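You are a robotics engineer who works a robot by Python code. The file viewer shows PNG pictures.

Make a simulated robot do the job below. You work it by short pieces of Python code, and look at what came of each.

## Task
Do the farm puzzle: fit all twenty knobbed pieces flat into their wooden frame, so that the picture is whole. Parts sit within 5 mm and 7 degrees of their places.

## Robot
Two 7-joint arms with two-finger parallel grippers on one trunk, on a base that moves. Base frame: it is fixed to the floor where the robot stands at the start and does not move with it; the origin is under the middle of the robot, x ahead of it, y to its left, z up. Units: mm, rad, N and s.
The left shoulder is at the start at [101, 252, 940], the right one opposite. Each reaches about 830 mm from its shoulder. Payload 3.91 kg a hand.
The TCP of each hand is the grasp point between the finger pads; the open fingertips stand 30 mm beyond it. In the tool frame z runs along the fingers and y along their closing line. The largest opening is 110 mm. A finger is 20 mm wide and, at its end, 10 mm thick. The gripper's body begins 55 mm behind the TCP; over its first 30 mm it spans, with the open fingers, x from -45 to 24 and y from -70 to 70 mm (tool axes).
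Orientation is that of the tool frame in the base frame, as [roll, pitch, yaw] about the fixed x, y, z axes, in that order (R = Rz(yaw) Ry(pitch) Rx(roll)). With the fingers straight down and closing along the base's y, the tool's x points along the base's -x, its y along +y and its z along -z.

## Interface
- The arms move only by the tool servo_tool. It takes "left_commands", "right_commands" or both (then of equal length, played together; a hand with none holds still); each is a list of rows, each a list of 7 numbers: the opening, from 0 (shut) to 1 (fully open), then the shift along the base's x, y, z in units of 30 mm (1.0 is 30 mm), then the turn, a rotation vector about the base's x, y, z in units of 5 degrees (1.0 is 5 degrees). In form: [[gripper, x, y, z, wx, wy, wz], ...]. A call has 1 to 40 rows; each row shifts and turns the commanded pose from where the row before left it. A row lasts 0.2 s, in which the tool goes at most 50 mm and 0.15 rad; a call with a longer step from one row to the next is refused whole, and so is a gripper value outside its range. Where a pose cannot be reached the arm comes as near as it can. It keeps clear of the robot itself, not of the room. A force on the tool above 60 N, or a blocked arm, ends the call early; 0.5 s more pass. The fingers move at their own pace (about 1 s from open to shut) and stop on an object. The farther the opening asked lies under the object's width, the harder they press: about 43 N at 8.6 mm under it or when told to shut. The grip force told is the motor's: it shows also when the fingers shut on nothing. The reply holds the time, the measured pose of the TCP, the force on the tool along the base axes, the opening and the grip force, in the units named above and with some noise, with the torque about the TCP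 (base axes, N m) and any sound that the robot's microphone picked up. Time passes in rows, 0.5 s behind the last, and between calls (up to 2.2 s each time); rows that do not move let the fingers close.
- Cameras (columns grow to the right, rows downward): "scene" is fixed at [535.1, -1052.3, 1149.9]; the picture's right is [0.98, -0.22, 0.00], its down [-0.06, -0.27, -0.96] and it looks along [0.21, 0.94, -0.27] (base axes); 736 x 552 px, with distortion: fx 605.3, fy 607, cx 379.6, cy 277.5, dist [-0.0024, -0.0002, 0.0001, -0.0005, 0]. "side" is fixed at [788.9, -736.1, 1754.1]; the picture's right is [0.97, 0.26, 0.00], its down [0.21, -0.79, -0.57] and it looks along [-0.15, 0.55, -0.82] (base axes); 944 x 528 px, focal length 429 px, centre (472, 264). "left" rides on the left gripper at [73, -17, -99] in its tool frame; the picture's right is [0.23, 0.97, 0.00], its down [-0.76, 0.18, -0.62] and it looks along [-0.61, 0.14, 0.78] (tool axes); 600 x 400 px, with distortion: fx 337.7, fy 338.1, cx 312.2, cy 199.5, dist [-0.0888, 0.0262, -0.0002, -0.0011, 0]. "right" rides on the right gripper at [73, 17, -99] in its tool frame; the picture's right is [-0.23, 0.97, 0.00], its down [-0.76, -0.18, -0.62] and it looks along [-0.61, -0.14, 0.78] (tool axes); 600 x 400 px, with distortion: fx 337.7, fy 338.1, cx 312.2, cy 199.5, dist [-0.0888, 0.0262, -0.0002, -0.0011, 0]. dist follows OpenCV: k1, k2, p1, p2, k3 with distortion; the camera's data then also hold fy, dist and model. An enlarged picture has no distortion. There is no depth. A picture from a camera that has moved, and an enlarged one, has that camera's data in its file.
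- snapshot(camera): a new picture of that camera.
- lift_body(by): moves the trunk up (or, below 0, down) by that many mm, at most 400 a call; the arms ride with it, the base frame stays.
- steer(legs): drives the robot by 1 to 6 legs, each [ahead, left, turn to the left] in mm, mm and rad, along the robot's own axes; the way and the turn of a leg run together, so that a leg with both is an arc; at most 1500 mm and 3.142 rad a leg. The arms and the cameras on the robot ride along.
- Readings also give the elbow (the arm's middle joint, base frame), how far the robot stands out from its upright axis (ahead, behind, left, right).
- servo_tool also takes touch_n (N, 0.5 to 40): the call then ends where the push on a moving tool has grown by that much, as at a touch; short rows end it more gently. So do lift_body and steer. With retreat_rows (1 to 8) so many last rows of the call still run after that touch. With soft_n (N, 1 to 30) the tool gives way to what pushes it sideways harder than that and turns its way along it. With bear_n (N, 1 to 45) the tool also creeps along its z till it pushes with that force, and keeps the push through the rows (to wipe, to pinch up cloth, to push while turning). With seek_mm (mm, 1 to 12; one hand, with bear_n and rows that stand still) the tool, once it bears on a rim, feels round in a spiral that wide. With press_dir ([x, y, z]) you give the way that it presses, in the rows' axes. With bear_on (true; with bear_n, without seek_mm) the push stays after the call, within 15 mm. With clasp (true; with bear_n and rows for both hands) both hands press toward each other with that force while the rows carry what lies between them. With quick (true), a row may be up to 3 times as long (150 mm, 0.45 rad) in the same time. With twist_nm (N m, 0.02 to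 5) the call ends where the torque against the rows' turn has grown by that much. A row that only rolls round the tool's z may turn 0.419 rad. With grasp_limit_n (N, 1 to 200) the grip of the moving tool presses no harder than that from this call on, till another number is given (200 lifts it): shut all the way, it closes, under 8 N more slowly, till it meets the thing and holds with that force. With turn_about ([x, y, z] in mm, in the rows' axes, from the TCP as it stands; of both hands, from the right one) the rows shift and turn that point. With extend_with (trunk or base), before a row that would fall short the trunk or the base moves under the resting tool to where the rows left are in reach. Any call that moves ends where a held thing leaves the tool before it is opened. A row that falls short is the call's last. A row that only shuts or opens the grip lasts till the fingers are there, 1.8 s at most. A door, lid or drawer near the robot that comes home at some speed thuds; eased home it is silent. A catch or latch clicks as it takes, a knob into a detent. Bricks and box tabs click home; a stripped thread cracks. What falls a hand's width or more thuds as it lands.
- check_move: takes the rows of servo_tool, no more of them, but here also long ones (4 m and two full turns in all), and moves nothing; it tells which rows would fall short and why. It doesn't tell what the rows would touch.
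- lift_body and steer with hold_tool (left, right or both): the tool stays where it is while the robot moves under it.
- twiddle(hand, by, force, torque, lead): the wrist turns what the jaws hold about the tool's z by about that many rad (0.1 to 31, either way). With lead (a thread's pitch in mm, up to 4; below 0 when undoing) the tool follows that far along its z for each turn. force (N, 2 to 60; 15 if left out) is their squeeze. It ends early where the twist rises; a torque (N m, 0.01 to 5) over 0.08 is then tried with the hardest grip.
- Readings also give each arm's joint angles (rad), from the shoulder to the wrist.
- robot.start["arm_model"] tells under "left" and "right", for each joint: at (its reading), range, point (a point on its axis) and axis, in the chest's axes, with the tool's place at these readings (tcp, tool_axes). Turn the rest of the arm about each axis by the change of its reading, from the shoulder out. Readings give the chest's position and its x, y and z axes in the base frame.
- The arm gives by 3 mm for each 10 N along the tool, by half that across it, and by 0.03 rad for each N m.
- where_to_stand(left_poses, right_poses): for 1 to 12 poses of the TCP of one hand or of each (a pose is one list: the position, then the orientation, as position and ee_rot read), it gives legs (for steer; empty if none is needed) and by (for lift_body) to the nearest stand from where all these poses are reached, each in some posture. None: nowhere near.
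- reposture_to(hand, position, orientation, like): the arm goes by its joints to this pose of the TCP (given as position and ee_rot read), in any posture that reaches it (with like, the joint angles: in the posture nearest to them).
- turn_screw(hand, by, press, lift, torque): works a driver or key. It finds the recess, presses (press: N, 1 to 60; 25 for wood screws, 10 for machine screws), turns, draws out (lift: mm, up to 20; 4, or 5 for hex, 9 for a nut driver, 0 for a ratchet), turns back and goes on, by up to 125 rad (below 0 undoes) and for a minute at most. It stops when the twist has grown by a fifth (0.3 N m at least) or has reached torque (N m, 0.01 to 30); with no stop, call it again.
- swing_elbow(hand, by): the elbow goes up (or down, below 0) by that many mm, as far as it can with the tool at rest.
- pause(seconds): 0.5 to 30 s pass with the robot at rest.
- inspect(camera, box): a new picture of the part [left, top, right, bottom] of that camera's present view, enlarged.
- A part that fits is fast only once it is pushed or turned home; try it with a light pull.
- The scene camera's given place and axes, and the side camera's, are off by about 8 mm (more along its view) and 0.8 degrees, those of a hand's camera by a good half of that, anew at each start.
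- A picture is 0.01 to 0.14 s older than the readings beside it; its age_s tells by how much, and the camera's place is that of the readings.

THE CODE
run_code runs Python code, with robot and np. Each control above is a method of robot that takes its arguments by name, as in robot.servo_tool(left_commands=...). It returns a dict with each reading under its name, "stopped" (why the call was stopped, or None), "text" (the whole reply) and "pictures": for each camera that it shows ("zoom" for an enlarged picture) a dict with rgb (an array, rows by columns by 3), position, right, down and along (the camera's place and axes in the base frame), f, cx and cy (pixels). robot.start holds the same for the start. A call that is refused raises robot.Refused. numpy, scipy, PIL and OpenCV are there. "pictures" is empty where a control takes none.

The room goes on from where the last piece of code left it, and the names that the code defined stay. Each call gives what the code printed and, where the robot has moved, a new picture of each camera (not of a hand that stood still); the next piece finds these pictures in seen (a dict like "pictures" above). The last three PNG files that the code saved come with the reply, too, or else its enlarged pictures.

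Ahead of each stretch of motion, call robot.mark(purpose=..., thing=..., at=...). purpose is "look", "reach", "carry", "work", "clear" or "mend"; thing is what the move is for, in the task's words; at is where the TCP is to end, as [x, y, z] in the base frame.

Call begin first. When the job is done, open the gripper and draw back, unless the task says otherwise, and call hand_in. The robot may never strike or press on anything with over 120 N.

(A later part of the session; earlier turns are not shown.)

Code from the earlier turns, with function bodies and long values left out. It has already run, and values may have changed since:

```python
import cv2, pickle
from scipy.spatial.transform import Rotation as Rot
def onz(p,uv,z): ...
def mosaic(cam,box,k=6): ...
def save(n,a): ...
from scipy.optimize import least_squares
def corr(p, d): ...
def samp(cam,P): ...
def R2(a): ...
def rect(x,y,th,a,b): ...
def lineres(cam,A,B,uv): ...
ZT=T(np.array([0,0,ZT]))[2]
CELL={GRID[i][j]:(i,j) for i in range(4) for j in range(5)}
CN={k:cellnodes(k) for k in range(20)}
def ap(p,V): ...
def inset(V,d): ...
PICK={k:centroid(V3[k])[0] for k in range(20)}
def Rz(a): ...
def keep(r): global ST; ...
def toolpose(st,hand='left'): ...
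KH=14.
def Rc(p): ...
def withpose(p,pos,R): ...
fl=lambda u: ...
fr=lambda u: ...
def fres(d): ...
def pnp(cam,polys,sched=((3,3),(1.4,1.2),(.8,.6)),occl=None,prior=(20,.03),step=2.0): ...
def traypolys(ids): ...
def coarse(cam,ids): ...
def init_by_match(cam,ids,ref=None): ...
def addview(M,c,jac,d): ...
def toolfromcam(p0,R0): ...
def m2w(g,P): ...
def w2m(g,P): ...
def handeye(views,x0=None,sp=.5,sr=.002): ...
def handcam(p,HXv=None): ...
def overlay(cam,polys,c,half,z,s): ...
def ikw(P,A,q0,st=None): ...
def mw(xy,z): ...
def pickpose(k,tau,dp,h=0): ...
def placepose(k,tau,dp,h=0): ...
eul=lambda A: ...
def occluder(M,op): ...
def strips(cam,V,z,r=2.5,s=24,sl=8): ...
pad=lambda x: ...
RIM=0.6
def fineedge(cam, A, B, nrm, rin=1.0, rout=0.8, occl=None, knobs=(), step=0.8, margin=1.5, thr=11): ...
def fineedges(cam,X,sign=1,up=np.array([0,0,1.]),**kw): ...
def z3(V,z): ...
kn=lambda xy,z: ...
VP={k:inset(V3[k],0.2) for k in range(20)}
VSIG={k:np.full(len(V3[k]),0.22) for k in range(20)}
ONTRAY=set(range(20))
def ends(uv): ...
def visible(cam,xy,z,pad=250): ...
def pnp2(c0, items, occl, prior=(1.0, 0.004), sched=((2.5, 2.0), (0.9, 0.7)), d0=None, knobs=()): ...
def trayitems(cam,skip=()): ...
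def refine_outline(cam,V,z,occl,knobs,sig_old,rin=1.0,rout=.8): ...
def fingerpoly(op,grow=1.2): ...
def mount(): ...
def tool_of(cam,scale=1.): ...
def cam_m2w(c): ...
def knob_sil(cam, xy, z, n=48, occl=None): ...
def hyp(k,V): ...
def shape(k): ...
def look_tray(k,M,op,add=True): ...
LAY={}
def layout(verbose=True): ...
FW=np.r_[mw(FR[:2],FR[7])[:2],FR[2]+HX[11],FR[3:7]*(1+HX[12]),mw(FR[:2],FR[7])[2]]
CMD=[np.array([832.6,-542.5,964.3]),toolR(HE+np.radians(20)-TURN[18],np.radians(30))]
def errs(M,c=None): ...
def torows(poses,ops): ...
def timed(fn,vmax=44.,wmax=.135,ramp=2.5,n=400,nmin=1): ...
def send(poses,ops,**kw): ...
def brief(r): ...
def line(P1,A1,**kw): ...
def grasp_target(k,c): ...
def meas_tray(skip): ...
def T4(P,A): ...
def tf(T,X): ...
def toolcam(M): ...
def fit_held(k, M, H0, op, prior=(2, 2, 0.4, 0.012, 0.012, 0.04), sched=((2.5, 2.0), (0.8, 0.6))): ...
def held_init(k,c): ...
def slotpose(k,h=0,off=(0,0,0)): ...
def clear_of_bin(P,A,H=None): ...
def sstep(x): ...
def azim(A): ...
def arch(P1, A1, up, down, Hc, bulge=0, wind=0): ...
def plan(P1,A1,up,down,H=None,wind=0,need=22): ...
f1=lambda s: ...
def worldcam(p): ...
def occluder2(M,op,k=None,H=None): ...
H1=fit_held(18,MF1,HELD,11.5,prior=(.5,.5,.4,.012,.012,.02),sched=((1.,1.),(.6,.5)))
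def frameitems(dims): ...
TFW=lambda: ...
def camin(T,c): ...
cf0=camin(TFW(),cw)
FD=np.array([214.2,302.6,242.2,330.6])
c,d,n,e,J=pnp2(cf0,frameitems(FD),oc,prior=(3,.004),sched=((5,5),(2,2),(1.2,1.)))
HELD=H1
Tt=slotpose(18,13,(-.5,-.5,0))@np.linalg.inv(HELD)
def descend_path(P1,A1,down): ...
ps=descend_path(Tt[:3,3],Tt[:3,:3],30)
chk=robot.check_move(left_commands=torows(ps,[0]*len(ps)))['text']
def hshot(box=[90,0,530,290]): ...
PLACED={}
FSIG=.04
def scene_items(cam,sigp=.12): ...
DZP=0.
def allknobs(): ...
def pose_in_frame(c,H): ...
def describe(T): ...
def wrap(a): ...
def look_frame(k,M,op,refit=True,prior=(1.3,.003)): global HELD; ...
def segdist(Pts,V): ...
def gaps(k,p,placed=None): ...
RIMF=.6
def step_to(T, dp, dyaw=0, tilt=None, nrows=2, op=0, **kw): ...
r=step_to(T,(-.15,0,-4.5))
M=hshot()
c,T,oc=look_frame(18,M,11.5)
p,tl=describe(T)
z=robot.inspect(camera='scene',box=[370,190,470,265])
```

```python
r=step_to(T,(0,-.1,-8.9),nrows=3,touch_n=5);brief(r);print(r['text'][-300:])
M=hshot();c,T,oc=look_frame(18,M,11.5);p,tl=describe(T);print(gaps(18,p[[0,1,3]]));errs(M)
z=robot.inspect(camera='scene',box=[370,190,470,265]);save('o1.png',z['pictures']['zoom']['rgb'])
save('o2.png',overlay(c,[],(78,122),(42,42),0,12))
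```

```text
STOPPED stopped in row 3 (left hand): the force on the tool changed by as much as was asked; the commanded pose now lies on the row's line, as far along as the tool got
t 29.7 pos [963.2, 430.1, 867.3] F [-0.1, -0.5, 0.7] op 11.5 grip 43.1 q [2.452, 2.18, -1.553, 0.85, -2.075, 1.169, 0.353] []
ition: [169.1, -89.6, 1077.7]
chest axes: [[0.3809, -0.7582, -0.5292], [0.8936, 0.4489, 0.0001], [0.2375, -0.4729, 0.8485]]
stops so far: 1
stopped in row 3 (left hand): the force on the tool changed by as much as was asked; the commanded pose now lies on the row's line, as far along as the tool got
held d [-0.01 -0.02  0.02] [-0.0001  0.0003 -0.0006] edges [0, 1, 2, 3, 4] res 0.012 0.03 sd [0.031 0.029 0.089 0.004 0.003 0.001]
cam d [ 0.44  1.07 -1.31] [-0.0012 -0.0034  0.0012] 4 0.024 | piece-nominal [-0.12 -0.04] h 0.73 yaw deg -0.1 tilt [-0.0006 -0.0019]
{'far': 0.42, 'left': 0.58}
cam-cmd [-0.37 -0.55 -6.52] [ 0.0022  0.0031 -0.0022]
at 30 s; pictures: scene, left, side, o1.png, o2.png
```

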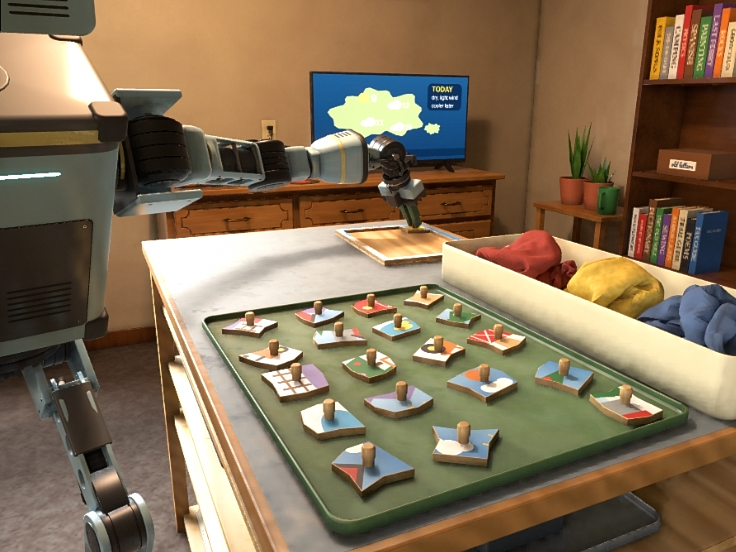

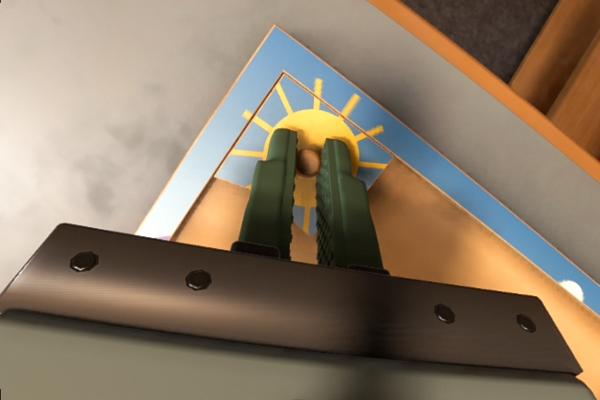

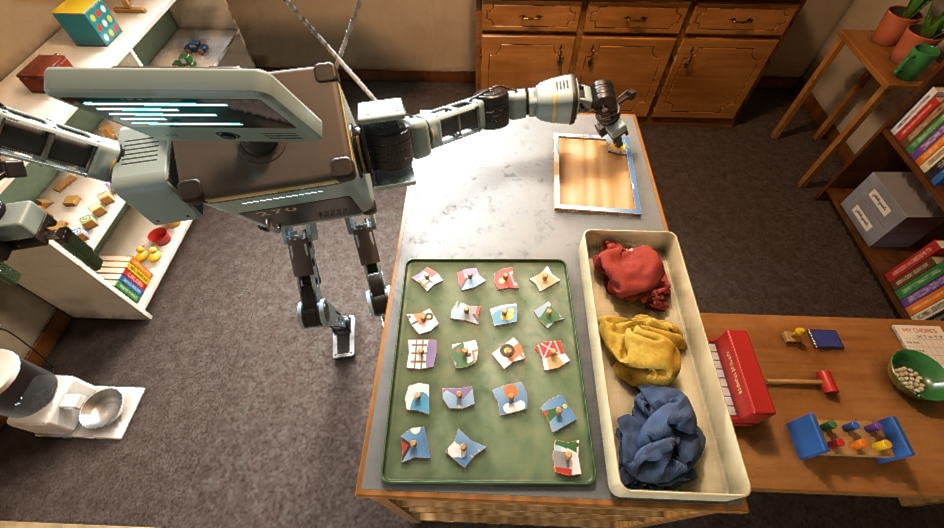

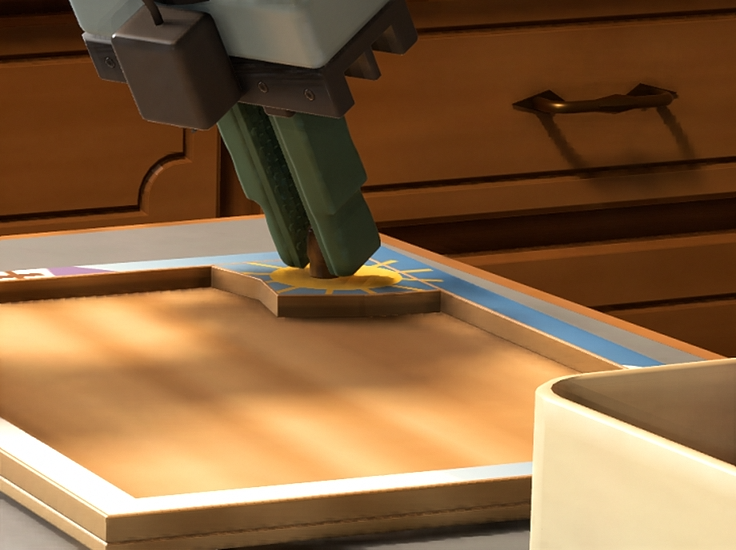

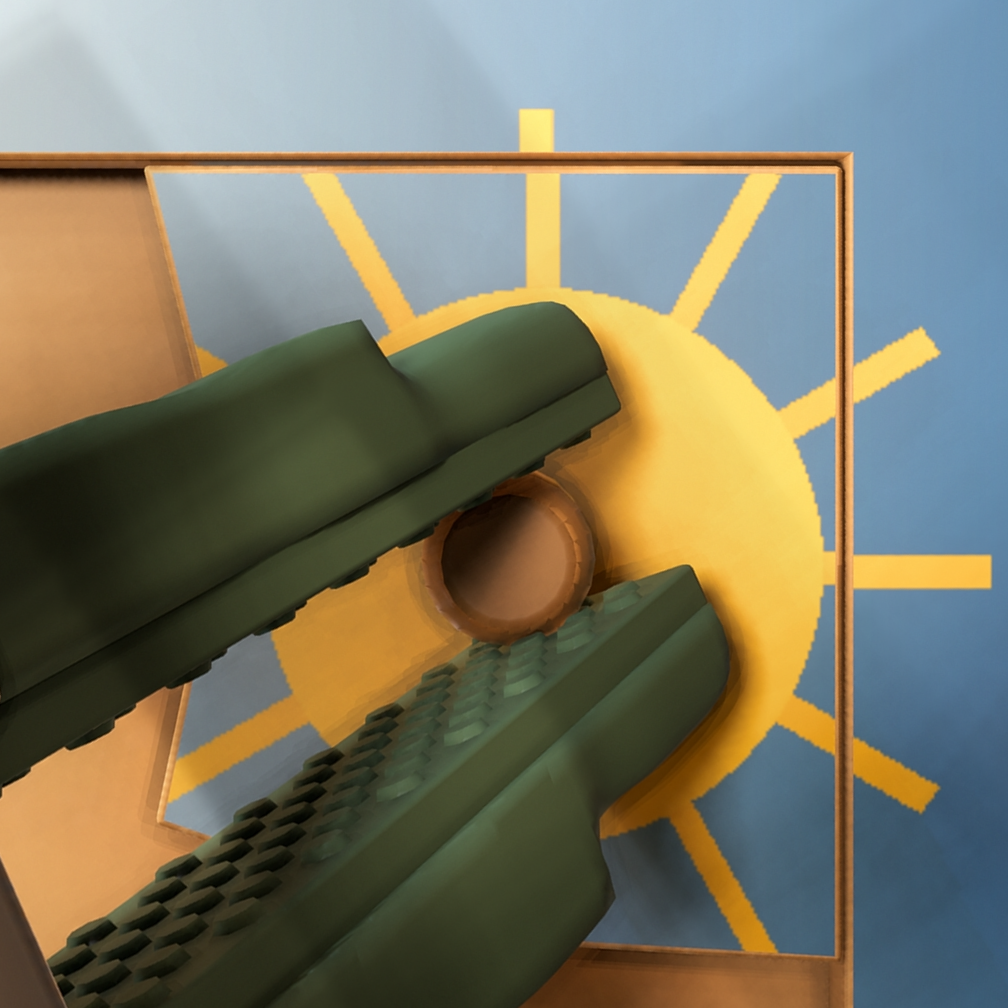

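```python
import re
def resync(poses,P0,A0,r):
    m=re.search(r'row (\d+)',r['stopped']);i=int(m.group(1))-1 if m else len(poses)-1
    Pm=np.array(r['left_position'])
    if "row's line" in r['stopped']:
        Pa,Aa=(P0,A0) if i==0 else poses[i-1];Pb,Ab=poses[i];d=Pb-Pa;t=np.clip((Pm-Pa)@d/max(d@d,1e-9),-1,1)
        CMD[0]=Pa+t*d;CMD[1]=Rot.from_rotvec(Rot.from_matrix(Ab@Aa.T).as_rotvec()*max(t,0)).as_matrix()@Aa
    elif 'measured one' in r['stopped']:
        CMD[0],CMD[1]=toolpose(r)
    else: raise RuntimeError('unknown stop: '+r['stopped'])
def send(poses,ops,**kw):
    rows=torows(poses,ops);P0,A0=CMD[0].copy(),CMD[1].copy();r=keep(robot.servo_tool(left_commands=rows,**kw))
    if r['stopped'] is None: CMD[0],CMD[1]=poses[-1][0].copy(),poses[-1][1].copy()
    else: print('STOPPED',r['stopped'][:110]);resync(poses,P0,A0,r)
    return r
CMD[0]=CMD[0]+(Rz(FW[2])@[0,-.1,-8.9])*((CMD[0][2]-867.3)/8.9);print(CMD[0])
PLACED[18]=p[[0,1,3]]
robot.mark(purpose='clear',thing='the sun piece',at=[float(v) for v in CMD[0]+[0,0,40]])
r=send([tuple(CMD)],[27]);brief(r)
FV=[]   # stored views of the frame: edges of the frame and of lying pieces
def record_view(M,op,c,held=None,rin=.9):
    oc=occluder2(M,op,held,HELD) if held is not None else occluder(M,op);c=dict(c);samp(c,np.zeros((1,3)));ob=[];kk=allknobs()
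    for j,(X,sg,_,_) in enumerate(frameitems(FD)):
        for i,uv in enumerate(fineedges(c,X,sg,rin=rin,rout=rin*.8,occl=oc,knobs=kk)):
            if len(uv)>=10: ob+=[(-1-j,i,*u,len(uv)) for u in ends(uv)]
    for k,p in PLACED.items():
        if visible(c,p[:2],0,350):
            for i,uv in enumerate(fineedges(c,z3(ap(p,shape(k)),DZP),rin=rin,rout=rin*.8,occl=oc,knobs=kk)):
                if len(uv)>=8: ob+=[(k,i,*u,len(uv)) for u in ends(uv)]
    return dict(cam={a:c[a] for a in('position','right','down','along','f','cx','cy')},R0=Rc(camin(TFW(),worldcam(M))),p0=camin(TFW(),worldcam(M))['position'],ob=np.array(ob))
def relocate(view,ids,psig=.12):
    # camera and the poses of the pieces in ids, from one view
    ob=view['ob'];c0=view['cam'];ids=[k for k in ids if (ob[:,0]==k).sum()>=4];SH={k:shape(k) for k in PLACED}
    rv0=Rot.from_matrix(Rc(c0)@view['R0'].T).as_rotvec();dp0=c0['position']-view['p0']
    def ee(x):
        c=corr(c0,x[:6]);A=np.zeros((len(ob),3));B=A.copy()
        for k in set(ob[:,0].astype(int)):
            m=ob[:,0]==k;I=ob[m,1].astype(int)
            X=frameitems(FD)[-1-k][0] if k<0 else z3(ap(PLACED[k]+(x[6+3*ids.index(k):9+3*ids.index(k)] if k in ids else 0),SH[k]),DZP)
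            A[m]=X[I];B[m]=X[(I+1)%len(X)]
        return lineres(c,A,B,ob[:,2:4])/(c['f']/np.linalg.norm(A-c['position'],axis=1))
    sg=np.array([FSIG if k<0 else (VSIG[int(k)][int(i)] if int(k) in ids else np.hypot(VSIG[int(k)][int(i)],psig)) for k,i in ob[:,:2]])*np.maximum(1,(20/ob[:,4])**.5)
    def f(x):
        r=ee(x)/sg;return np.r_[np.sign(r)*2*np.sqrt(np.log1p(r*r/4)) if rob else r/4,(dp0+x[:3])/1.3,(rv0+x[3:6])/.003,x[6:]/np.tile([.5,.5,.015],len(ids))]
    x=np.zeros(6+3*len(ids))
    for rob in(0,1): x=least_squares(f,x,x_scale=[1,1,1,.003,.003,.003]+[1,1,.02]*len(ids),loss='linear' if rob else 'soft_l1').x
    return corr(c0,x[:6]),{k:x[6+3*i:9+3*i] for i,k in enumerate(ids)},ee(x)
def after_release(k,op):
    M=hshot();cf0=camin(TFW(),worldcam(M));oc=occluder(M,op)
    c,d,n,e,J=pnp2(cf0,scene_items(cf0),oc,prior=(1.3,.003),sched=((3,3),(1.2,1.),(.6,.5)),knobs=allknobs())
    v=record_view(M,op,c);c2,dd,e=relocate(v,[k]);PLACED[k]=PLACED[k]+dd[k];v['cam']=c2;FV.append(v)
    print('released',k,'moved',dd[k].round(3),'res',np.median(np.abs(e)).round(3),'off nominal',(PLACED[k]-LAY['PO'][k])[:2].round(2),np.degrees(wrap(PLACED[k][2]-LAY['PO'][k][2])).round(2),gaps(k,PLACED[k]))
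    return M,withpose(M,c2['position'],Rc(c2))
M,c=after_release(18,ST['left_opening'])
save('o2.png',overlay(c,[(ap(PLACED[18],shape(18)),0,(0,255,255))],(78,122),(42,42),0,12))
```

```text
[962.1964266  430.47169572 867.3       ]
t 30.2 pos [963.3, 430.0, 867.3] F [-0.1, 0.0, -0.1] op 27.6 grip 0.0 q [2.452, 2.18, -1.553, 0.852, -2.075, 1.169, 0.353] []
released 18 moved [ 0.158  0.094 -0.   ] res 0.023 off nominal [0.04 0.05] -0.12 {'far': 0.24, 'left': 0.47}
at 30 s; pictures: scene, left, side, o2.png
```

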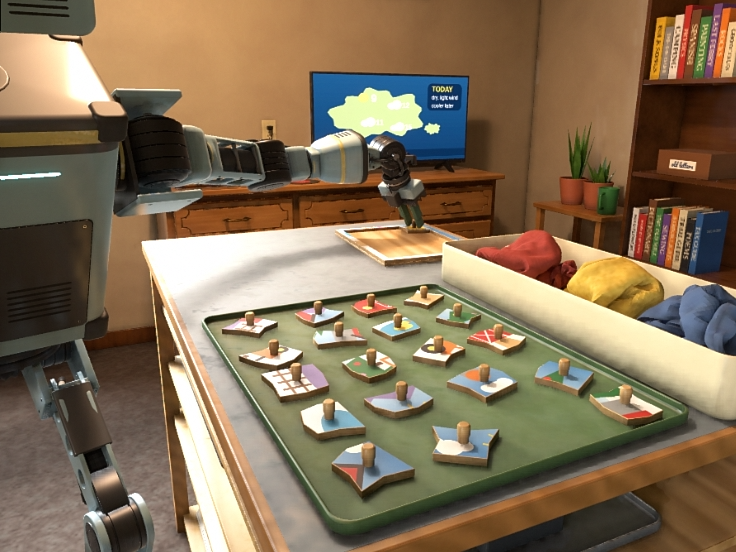

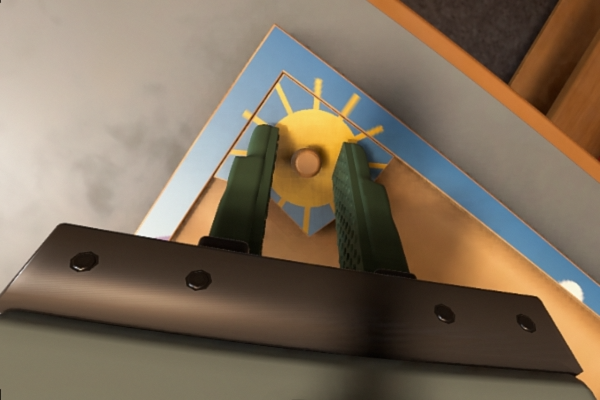

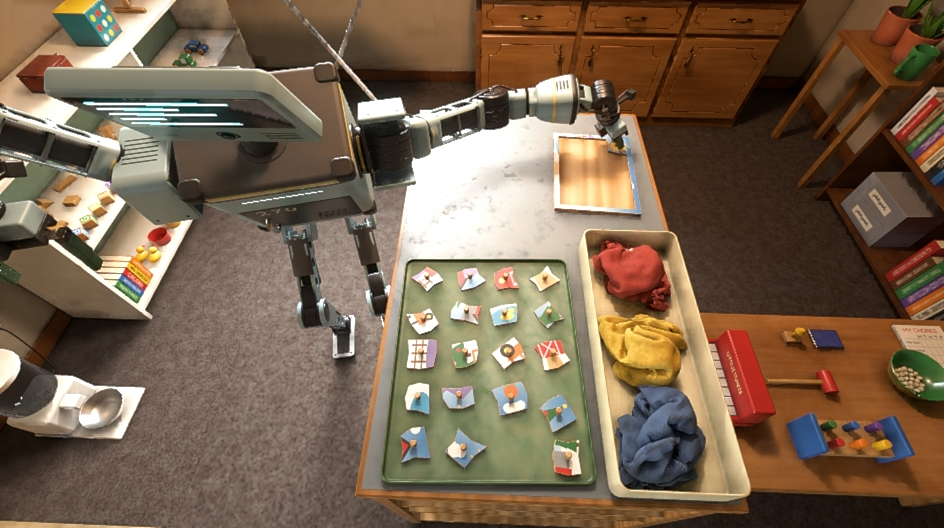

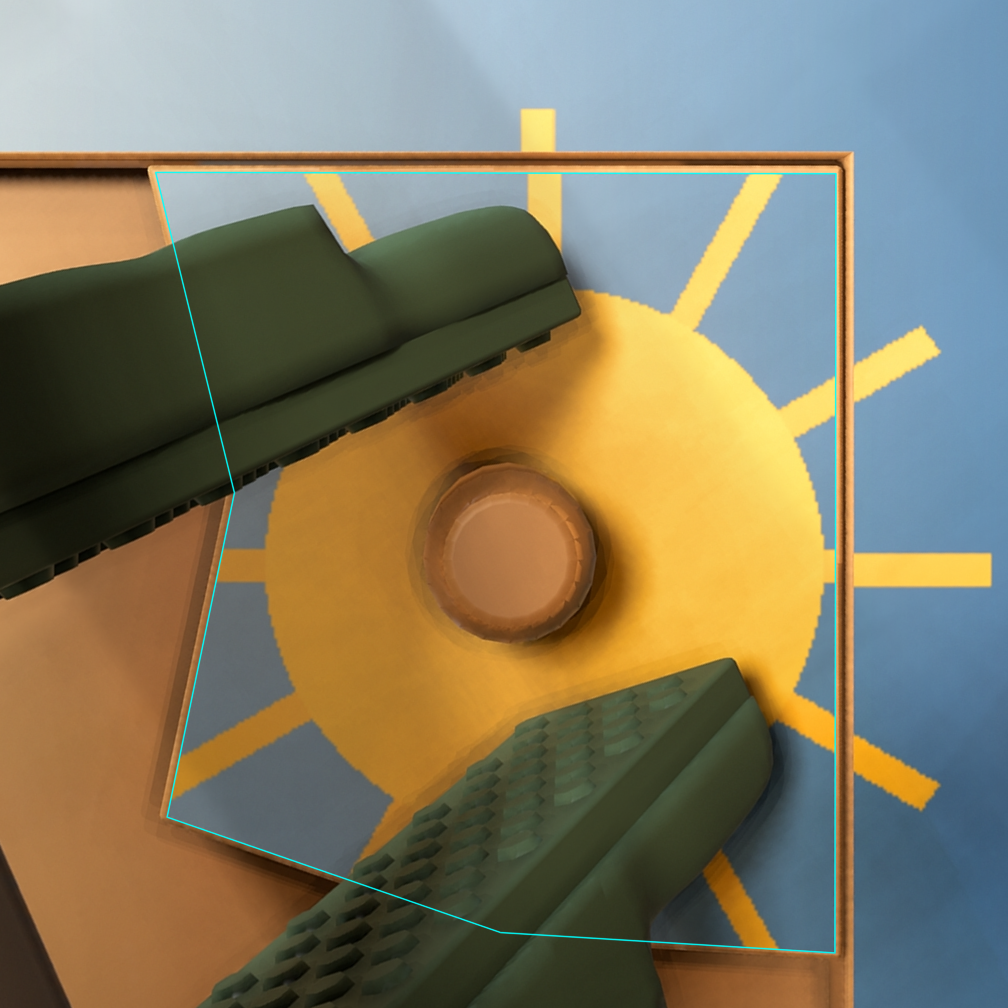

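```python
FD[2]=FD[0]+2*13.93;FD[3]=FD[1]+2*13.93
NAME={18:'sun',17:'left cloud',16:'roof top',14:'silo top',15:'tree top',13:'left mountain',1:'mountain and roof',2:'barn window',5:'silo',7:'tree middle',8:'left fence',0:'fence and barn',11:'barn door',19:'silo foot',9:'tree foot',6:'duck',12:'pond',3:'path',4:'tractor bonnet',10:'tractor wheel'}
nm=lambda k:'the %s piece'%NAME[k]
fl3=lambda P:[round(float(v),1) for v in P]
HOV=45;OPH=74
def check(ps,ops):
    t=robot.check_move(left_commands=torows(ps,ops))['text']
    if 'every row' not in t: print('CHECK:',t)
    return 'every row' in t
def to_pick(k,tau,dp,wind=0,dry=False):
    P1,A1=pickpose(k,tau,dp,HOV);ps,ss=plan(P1,A1,36,15,None,wind)
    o0=ST['left_opening'];ops=o0+(OPH-o0)*sstep((ss-.2)/.4)
    if not check(ps,ops) or dry: return None
    robot.mark(purpose='reach',thing=nm(k),at=fl3(pickpose(k,tau,dp)[0]))
    r=send(ps,ops);brief(r);print('elbow',r['left_elbow'])
    return r['stopped'] is None
def inspect_pick(k):
    M=mosaic('left',[10,10,590,290]);c=look_tray(k,M,ST['left_opening']);errs(M,cam_m2w(c))
    save('o1.png',overlay(c,[(VP[k],ZT,(0,255,255))],PICK[k],(46,46),ZT,8))
    return M,c
if to_pick(17,30,20): M,c=inspect_pick(17)
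```

```text
arch 55 40 turn -122 rows 27 clear 53.0
t 36.1 pos [726.3, -548.0, 910.5] F [0.5, -1.2, 0.0] op 74.1 grip 0.0 q [2.147, 0.721, -1.569, 1.199, -1.574, 1.061, 0.026] []
elbow [698.7, -144.6, 1069.9]
pnp [ 0.36 -0.93  0.  ] [-0.0035  0.0007 -0.0008] 13 0.083 knob moved [-0.   -0.08] seen-model [ 0.02 -0.02] [(28, 0.05, -0.04), (58, 0.31, 0.06), (31, 0.13, -0.26), (28, -0.07, 0.1), (37, 0.06, 0.0), (38, 0.08, -0.0), (29, 0.14, 0.01)]
cam-cmd [-2.4   1.14  0.45] [0.0012 0.0004 0.0042] seen-cmd [-2.11 -0.21  0.41] [-0.0023  0.001   0.0034]
at 36 s; pictures: scene, left, side, o1.png
```

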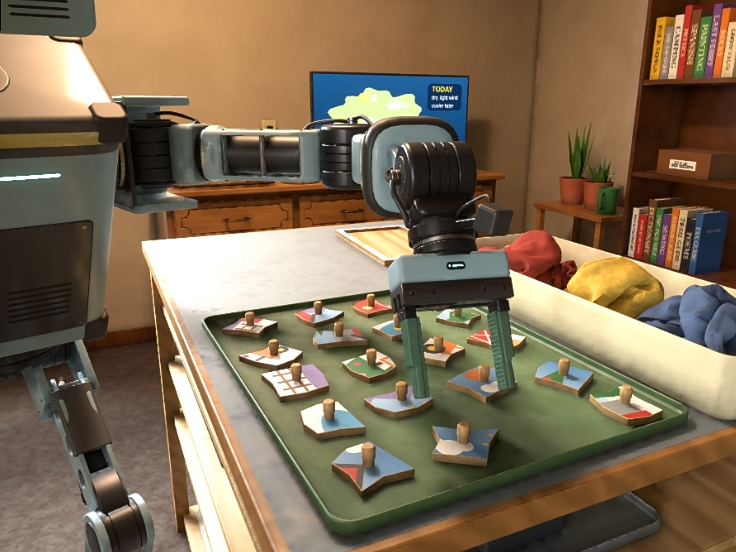

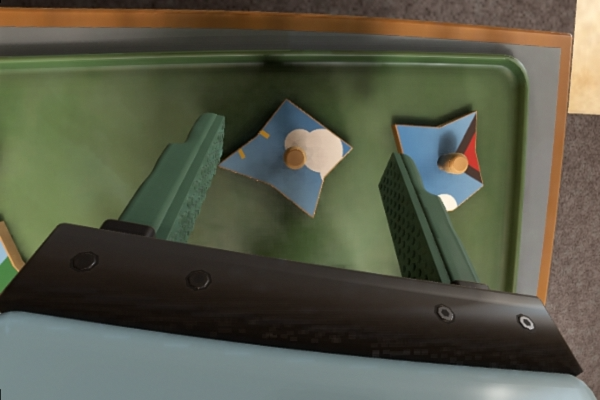

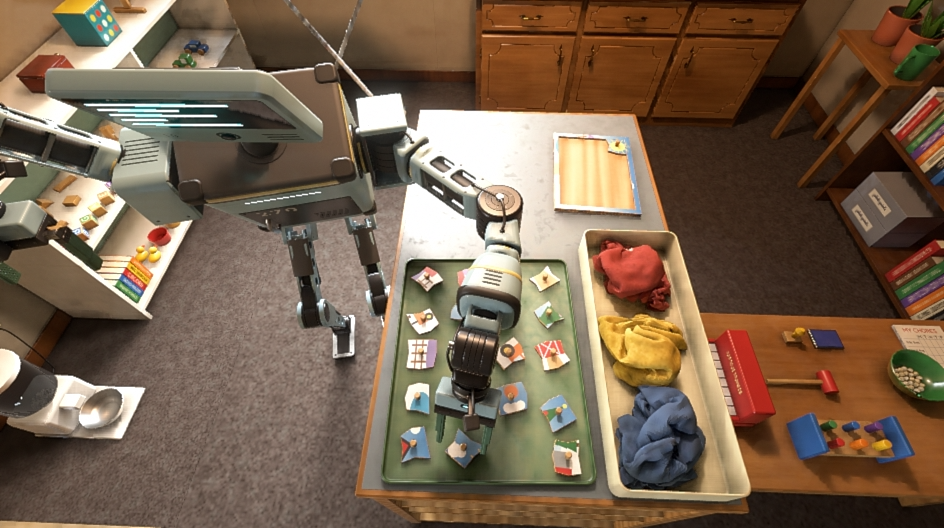

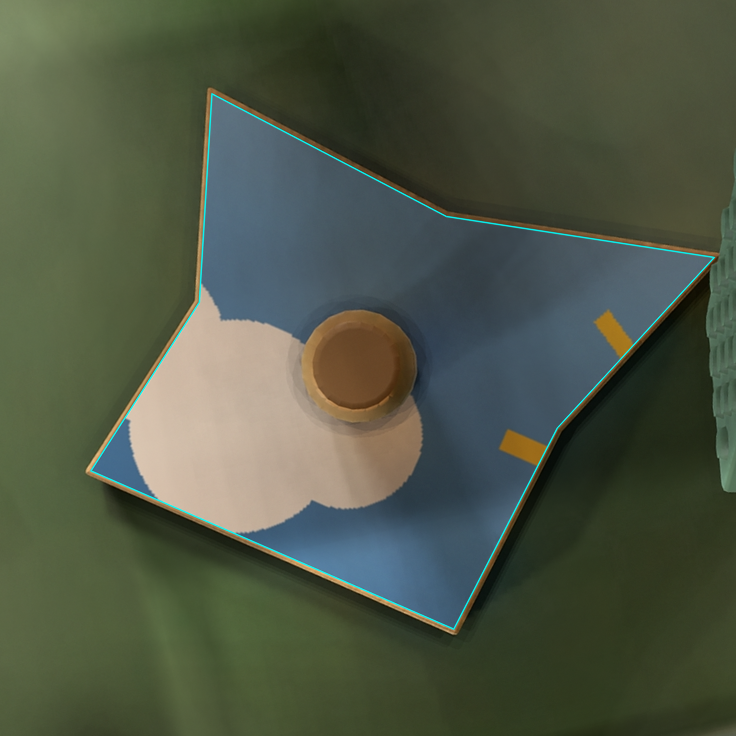

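```python
GAP=1.25;WGAP=.65
def shared_edges(k):
    # for each edge of k: ('wall',side) or (neighbour, its edge)
    out=[];n=len(CN[k])
    for i in range(n):
        a,b=CN[k][i],CN[k][(i+1)%n];hit=None
        for q in range(20):
            if q==k: continue
            m=len(CN[q])
            for j in range(m):
                if CN[q][j]==b and CN[q][(j+1)%m]==a: hit=(q,j)
        if hit is None: hit=('wall','far' if a[1]==b[1]==4 else 'near' if a[1]==b[1]==0 else 'left' if a[2]==b[2]==5 else 'right')
        out.append(hit)
    return out
SHE={k:shared_edges(k) for k in range(20)}
def edge_gaps(k,p):
    V=ap(p,shape(k));n=len(V);out=[]
    for i,(q,j) in enumerate(SHE[k]):
        E=np.array([V[i]*.95+V[(i+1)%n]*.05,V[i]*.05+V[(i+1)%n]*.95])
        if q=='wall':
            g={'far':FD[0]/2-E[:,0],'near':FD[0]/2+E[:,0],'left':FD[1]/2-E[:,1],'right':FD[1]/2+E[:,1]}[j]-2*RIM;out.append((j,g,WGAP))
        elif q in PLACED:
            W=ap(PLACED[q],shape(q));A,B=W[j],W[(j+1)%len(W)];t=(B-A)/np.linalg.norm(B-A);out.append((q,(E-A)@[t[1],-t[0]]-2*RIM,GAP))
    return out
def target(k,snom=(.5,.5,.004)):
    nom=LAY['PO'][k]
    def f(p): return np.concatenate([(g-g0)/(.3 if g0==GAP else .2) for _,g,g0 in edge_gaps(k,p)]+[(p-nom)/np.array(snom)])
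    return least_squares(f,nom.copy(),x_scale=[1,1,.02]).x
def show_gaps(k,p): return [(q,g.round(2).tolist()) for q,g,_ in edge_gaps(k,p)]
def grasp(k,c):
    global HELD
    Pg=grasp_target(k,c);ps=line(Pg,CMD[1],vmax=15,ramp=1.6);ops=list(np.linspace(58,22,len(ps)))
    if not check(ps,ops): return False
    Pt,At=tool_of(cam_m2w(c));H0=np.linalg.inv(T4(Pt+Pg-CMD[0],At))@T4(mw(PICK[k],ZT),np.eye(3))
    r=send(ps+[ps[-1]]*2,ops+[21,0]);brief(r)
    if r['stopped'] or not 10<r['left_opening']<13.5: return False
    M=mosaic('left',[190,40,430,270]);HELD=fit_held(k,M,H0,r['left_opening'],prior=(2,2,1.5,.004,.004,.04));ONTRAY.discard(k)
    print('knob in tool',tf(HELD,np.array([0,0,KH])).round(2));return True
ZB=np.zeros(3)
def carry(k,wind=0,h=12):
    tg=target(k);Tt=T4(np.r_[ap(FW[:3],tg[:2]),FW[7]+h]+ZB,Rz(tg[2]+FW[2]))@np.linalg.inv(HELD)
    ps,ss=plan(Tt[:3,3],Tt[:3,:3],45,45,HELD,wind)
    if not check(ps,[0]*len(ps)): return False
    robot.mark(purpose='carry',thing=nm(k),at=fl3(Tt[:3,3]-[0,0,h]))
    r=send(ps,[0]*len(ps));brief(r);print('elbow',r['left_elbow']);return r['stopped'] is None
def aim(k,store=True,pic=True):
    global T,cF,MFr
    op=ST['left_opening'];MFr=mosaic('left',[20,0,580,290]);c,T,oc=look_frame(k,MFr,op)
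    v=record_view(MFr,op,c,held=k);c2,dd,e=relocate(v,list(PLACED) if False else [])
    if store: FV.append(v)
    cF=c;p,tl=describe(T);tg=target(k);err=np.r_[tg[:2]-p[:2],wrap(tg[2]-p[3])]
    res={int(q):round(float(np.abs(e[v['ob'][:,0]==q]).mean()),2) for q in set(v['ob'][:,0])}
    print('to target',err[:2].round(2),np.degrees(err[2]).round(2),'h',p[2].round(2),'gaps',gaps(k,p[[0,1,3]]),'fit',res)
    if pic:
        pol=[(ap(PLACED[q],shape(q)),0,(0,255,255)) for q in PLACED]+[(rect(0,0,0,*FD[:2]),0,(0,255,255)),(tf(T,z3(shape(k),0))[:,:2],p[2],(255,0,255))]
        save('o2.png',np.rot90(overlay(c,pol,tg[:2],(62,100),0,6)))
    return err,p[2],tl
layout()
if grasp(17,c) and carry(17):
    print('target',(target(17)-LAY['PO'][17]).round(3),show_gaps(17,target(17)));err,h,tl=aim(17)
```

```text
layout W,H,inset [213.232 300.848   1.166] rms 0.77
t 38.1 pos [729.0, -548.4, 867.0] F [-0.4, -0.4, 1.4] op 11.4 grip 42.9 q [2.07, 0.716, -1.574, 1.18, -1.593, 0.99, 0.0] []
held d [ 0.05  0.17 -1.2 ] [-0.0005 -0.      0.0077] edges [0, 1, 2, 3, 4, 5] res 0.012 0.03 sd [0.028 0.025 0.122 0.004 0.003 0.001]
knob in tool [-0.76 -0.05 23.95]
arch 95 40 turn 122 rows 28 clear 29.0
t 44.3 pos [974.0, 370.3, 881.8] F [0.4, 0.0, -0.4] op 11.4 grip 42.9 q [2.541, 2.187, -1.559, 1.063, -2.206, 1.299, 0.511] []
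elbow [591.8, 277.5, 1002.2]
target [-0.2    0.247 -0.001] [('far', [0.59, 0.66]), (18, [1.28, 1.24]), (18, [1.26, 1.32])]
held d [-0.03  0.03 -0.01] [-0.0007 -0.0006 -0.0004] edges [0, 1, 2, 3, 4, 5] res 0.017 0.04 sd [0.029 0.025 0.096 0.004 0.003 0.001]
cam d [ 0.73  1.   -3.14] [-0.001  -0.0048  0.0005] 9 0.01 | piece-nominal [1.47 0.22] h 12.19 yaw deg -0.21 tilt [ 0.0024 -0.    ]
to target [-1.67  0.02] 0.15 h 12.19 gaps {'far': -1.07, 18: 0.69} fit {18: 0.03, -1: 0.01, -2: 0.01}
at 44 s; pictures: scene, left, side, o2.png
```

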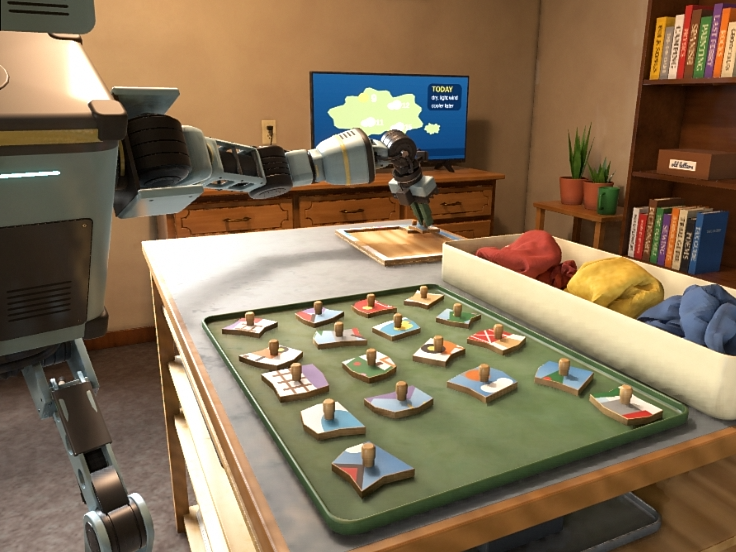

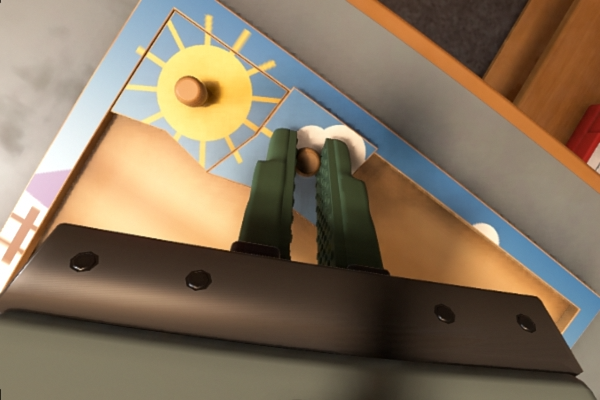

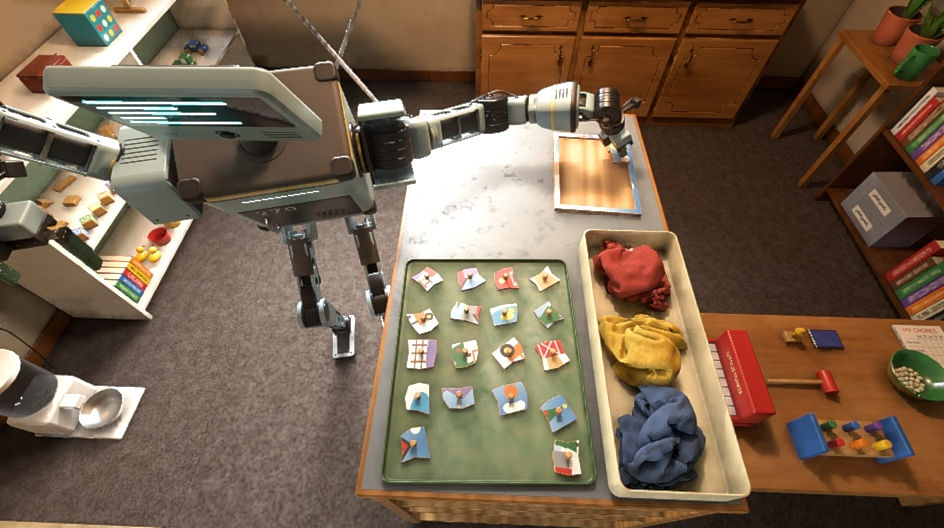

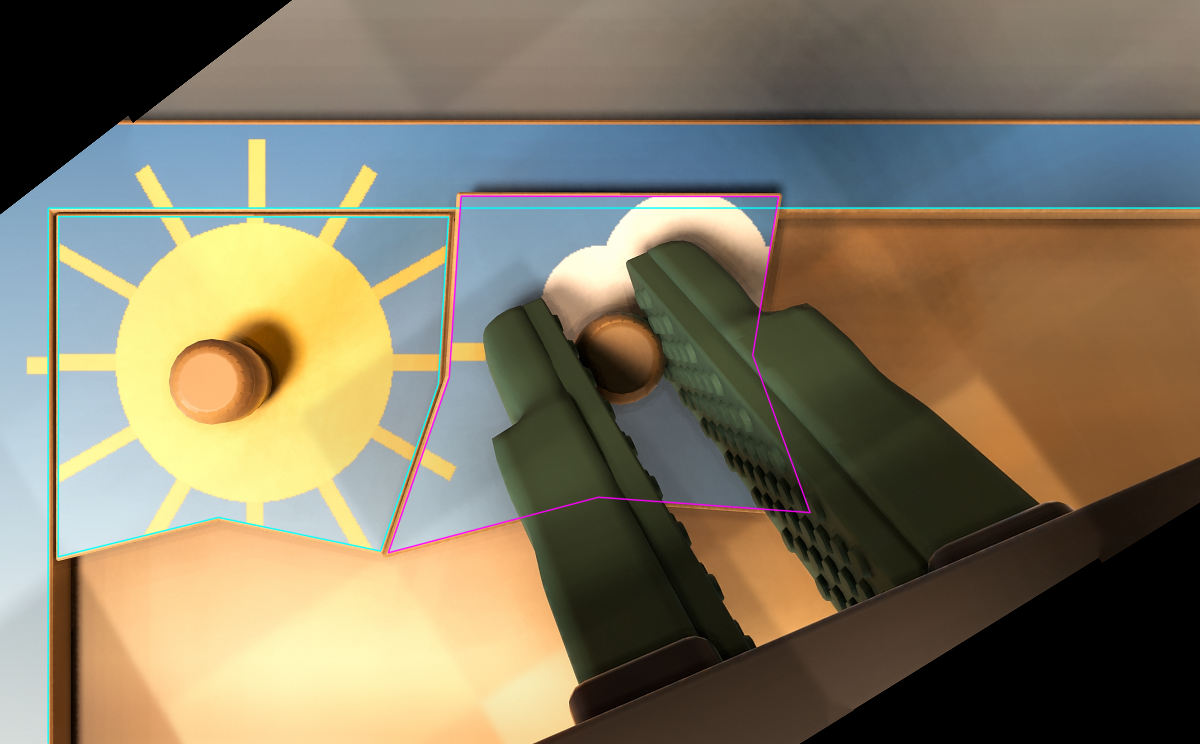

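```python
r=step_to(T,(err[0],err[1],9.4-h),err[2]);brief(r)
err,h,tl=aim(17)
Mw=mosaic('left',[0,0,600,360]);oc=occluder2(Mw,11.4,17,HELD);cw=withpose(Mw,cF['position'],Rc(cF))
for X,sg,_,_ in frameitems(FD):
    for i,uv in enumerate(fineedges(cw,X,sg,rin=2,rout=2,occl=oc,knobs=allknobs())):
        if len(uv): print(sg,i,len(uv),onz(cw,ends(uv),0)[:,:2].round(2).tolist())
save('o1.png',np.rot90(overlay(cw,[(rect(0,0,0,*FD[:2]),0,(0,255,255)),(rect(0,0,0,*FD[2:]),0,(0,255,255))],(100,-130),(30,45),0,12)))
```

```text
t 45.1 pos [971.8, 370.9, 879.6] F [-0.3, 0.4, 0.5] op 11.4 grip 43.4 q [2.541, 2.197, -1.564, 1.075, -2.204, 1.297, 0.518] []
held d [ 0. -0. -0.] [-0.0007 -0.0004 -0.    ] edges [0, 1, 2, 3, 4, 5] res 0.018 0.04 sd [0.029 0.025 0.096 0.004 0.003 0.001]
cam d [ 0.31  1.7  -1.68] [-0.0003 -0.0027  0.0022] 10 0.009 | piece-nominal [-1.44  0.55] h 9.75 yaw deg -0.19 tilt [ 0.002  -0.0005]
to target [ 1.24 -0.31] 0.14 h 9.75 gaps {'far': 1.85, 18: 1.0} fit {18: 0.03, -1: 0.01, -2: 0.01}
-1 0 7 [[100.48, -149.56], [104.32, -149.56]]
-1 1 320 [[107.09, -126.62], [107.11, 98.04]]
-1 2 147 [[86.0, 151.3], [1.13, 151.3]]
1 0 10 [[97.31, -163.44], [102.83, -163.44]]
1 1 346 [[121.02, -108.97], [121.03, 85.0]]
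1 2 147 [[76.87, 165.24], [-4.63, 165.24]]
at 45 s; pictures: scene, side, o2.png, o1.png
```

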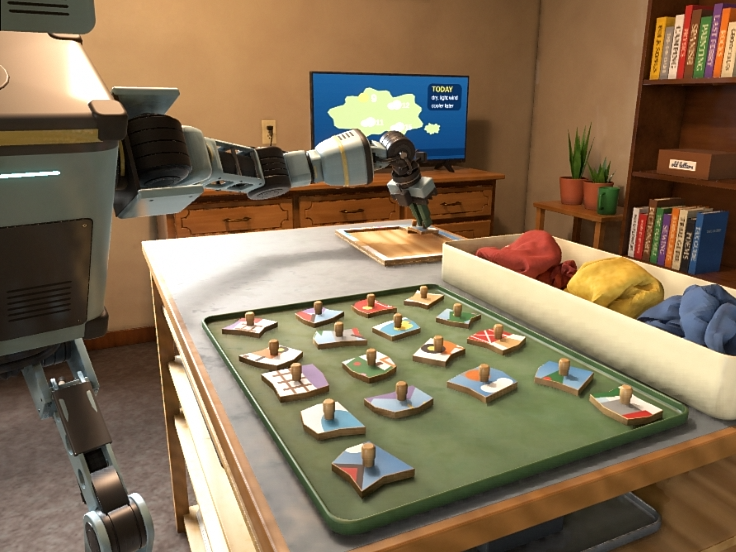

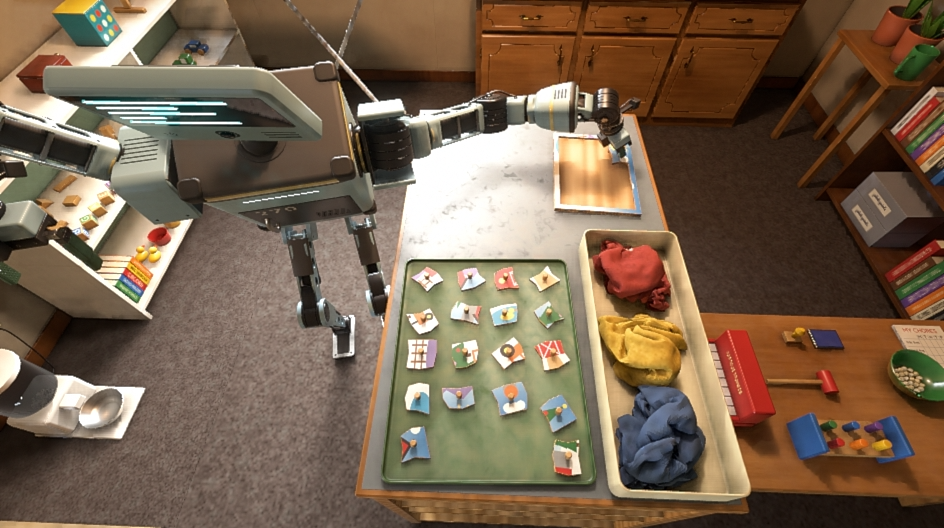

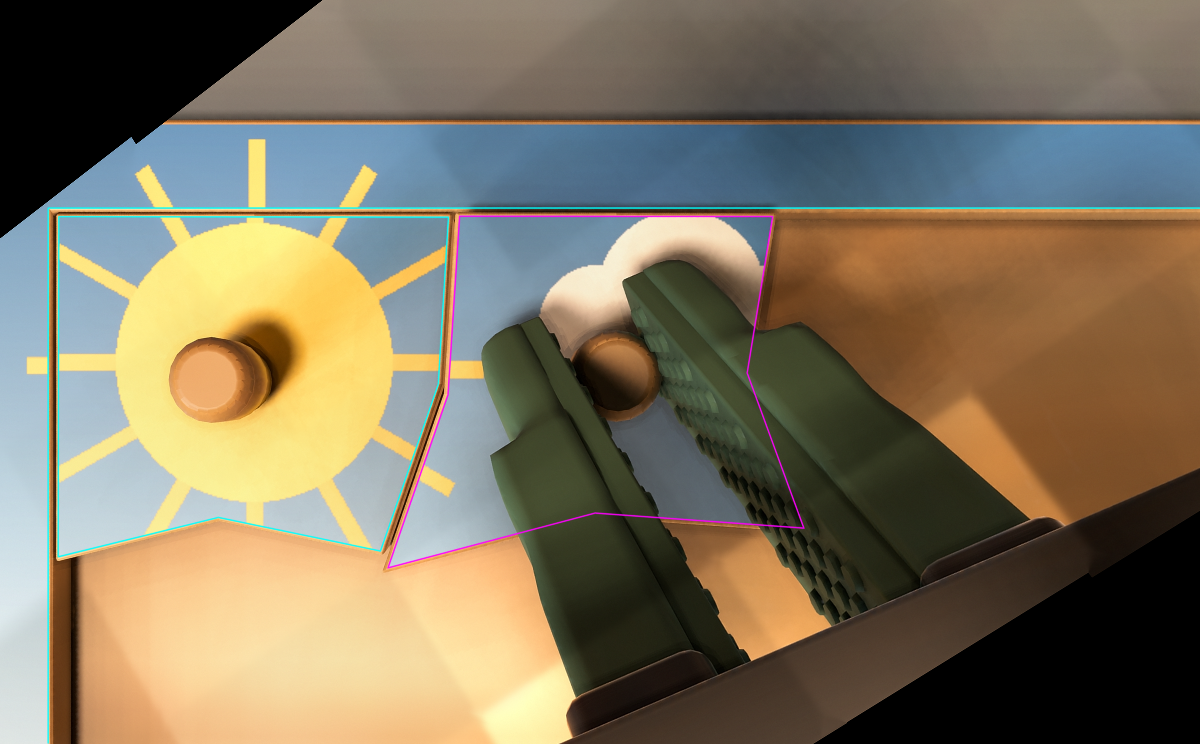

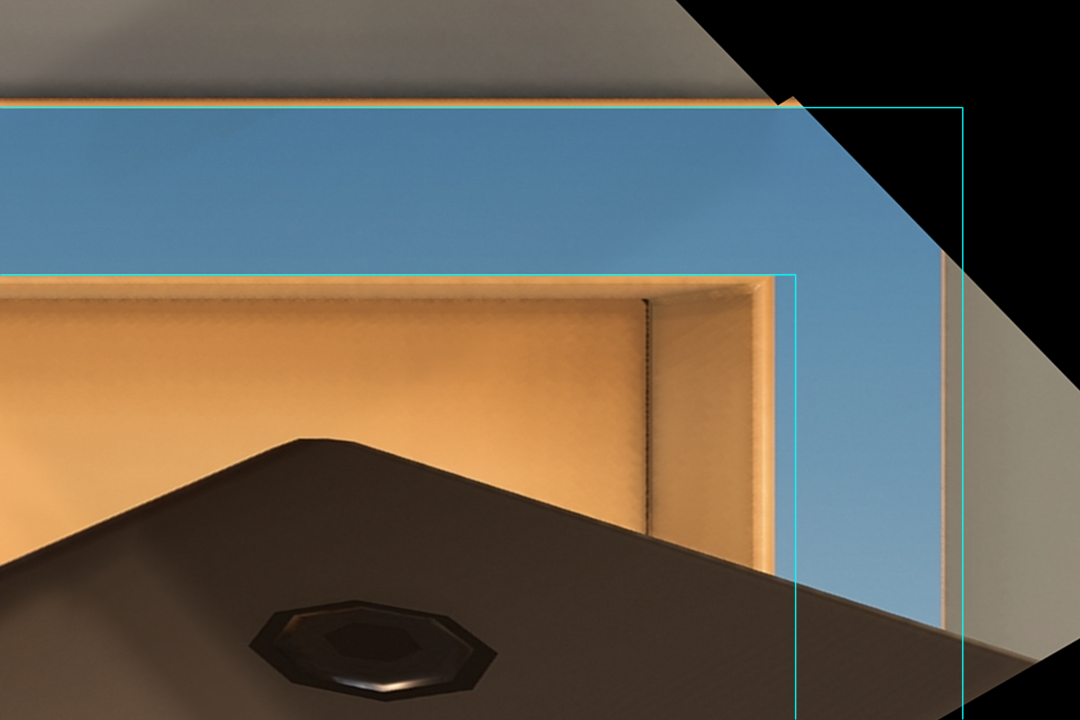

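```python
STEPS=[]
def stepk(k,dp,dyaw=0,nrows=2,pic=False,**kw):
    p0,_=describe(T);q0=np.array(ST['left_joint angles']);C0=CMD[0].copy()
    r=step_to(T,dp,dyaw,nrows=nrows,**kw);brief(r);out=aim(k,pic=pic);p1,_=describe(T)
    STEPS.append(dict(k=k,cmd=np.r_[dp,dyaw],act=np.r_[p1[:3]-p0[:3],wrap(p1[3]-p0[3])],q0=q0,q1=np.array(ST['left_joint angles']),stop=r['stopped'],F=r['left_ft_force'],nrows=nrows))
    print('cmd',np.round(dp,2),round(np.degrees(dyaw),2),'act',STEPS[-1]['act'][:3].round(2),np.degrees(STEPS[-1]['act'][3]).round(2));return out
err,h,tl=stepk(17,(.55,-.2,-5.5),0.001,nrows=3,touch_n=5,pic=True)
```

```text
t 46.0 pos [971.1, 371.0, 873.4] F [-0.7, -0.6, -0.2] op 11.4 grip 43.2 q [2.548, 2.199, -1.583, 1.07, -2.206, 1.283, 0.527] []
held d [-0.  0. -0.] [-0.0006 -0.0004 -0.0001] edges [0, 1, 2, 3, 4, 5] res 0.018 0.04 sd [0.029 0.025 0.096 0.004 0.003 0.001]
cam d [ 0.71  1.45 -0.37] [-0.0007 -0.0034  0.0014] 10 0.01 | piece-nominal [-1.   0.8] h 3.44 yaw deg 0.25 tilt [ 0.0019 -0.0021]
to target [ 0.8  -0.56] -0.31 h 3.44 gaps {'far': 1.24, 18: 0.65} fit {18: 0.03, -1: 0.01, -2: 0.01}
cmd [ 0.55 -0.2  -5.5 ] 0.06 act [ 0.44  0.25 -6.3 ] 0.45
at 46 s; pictures: scene, left, side, o2.png
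```

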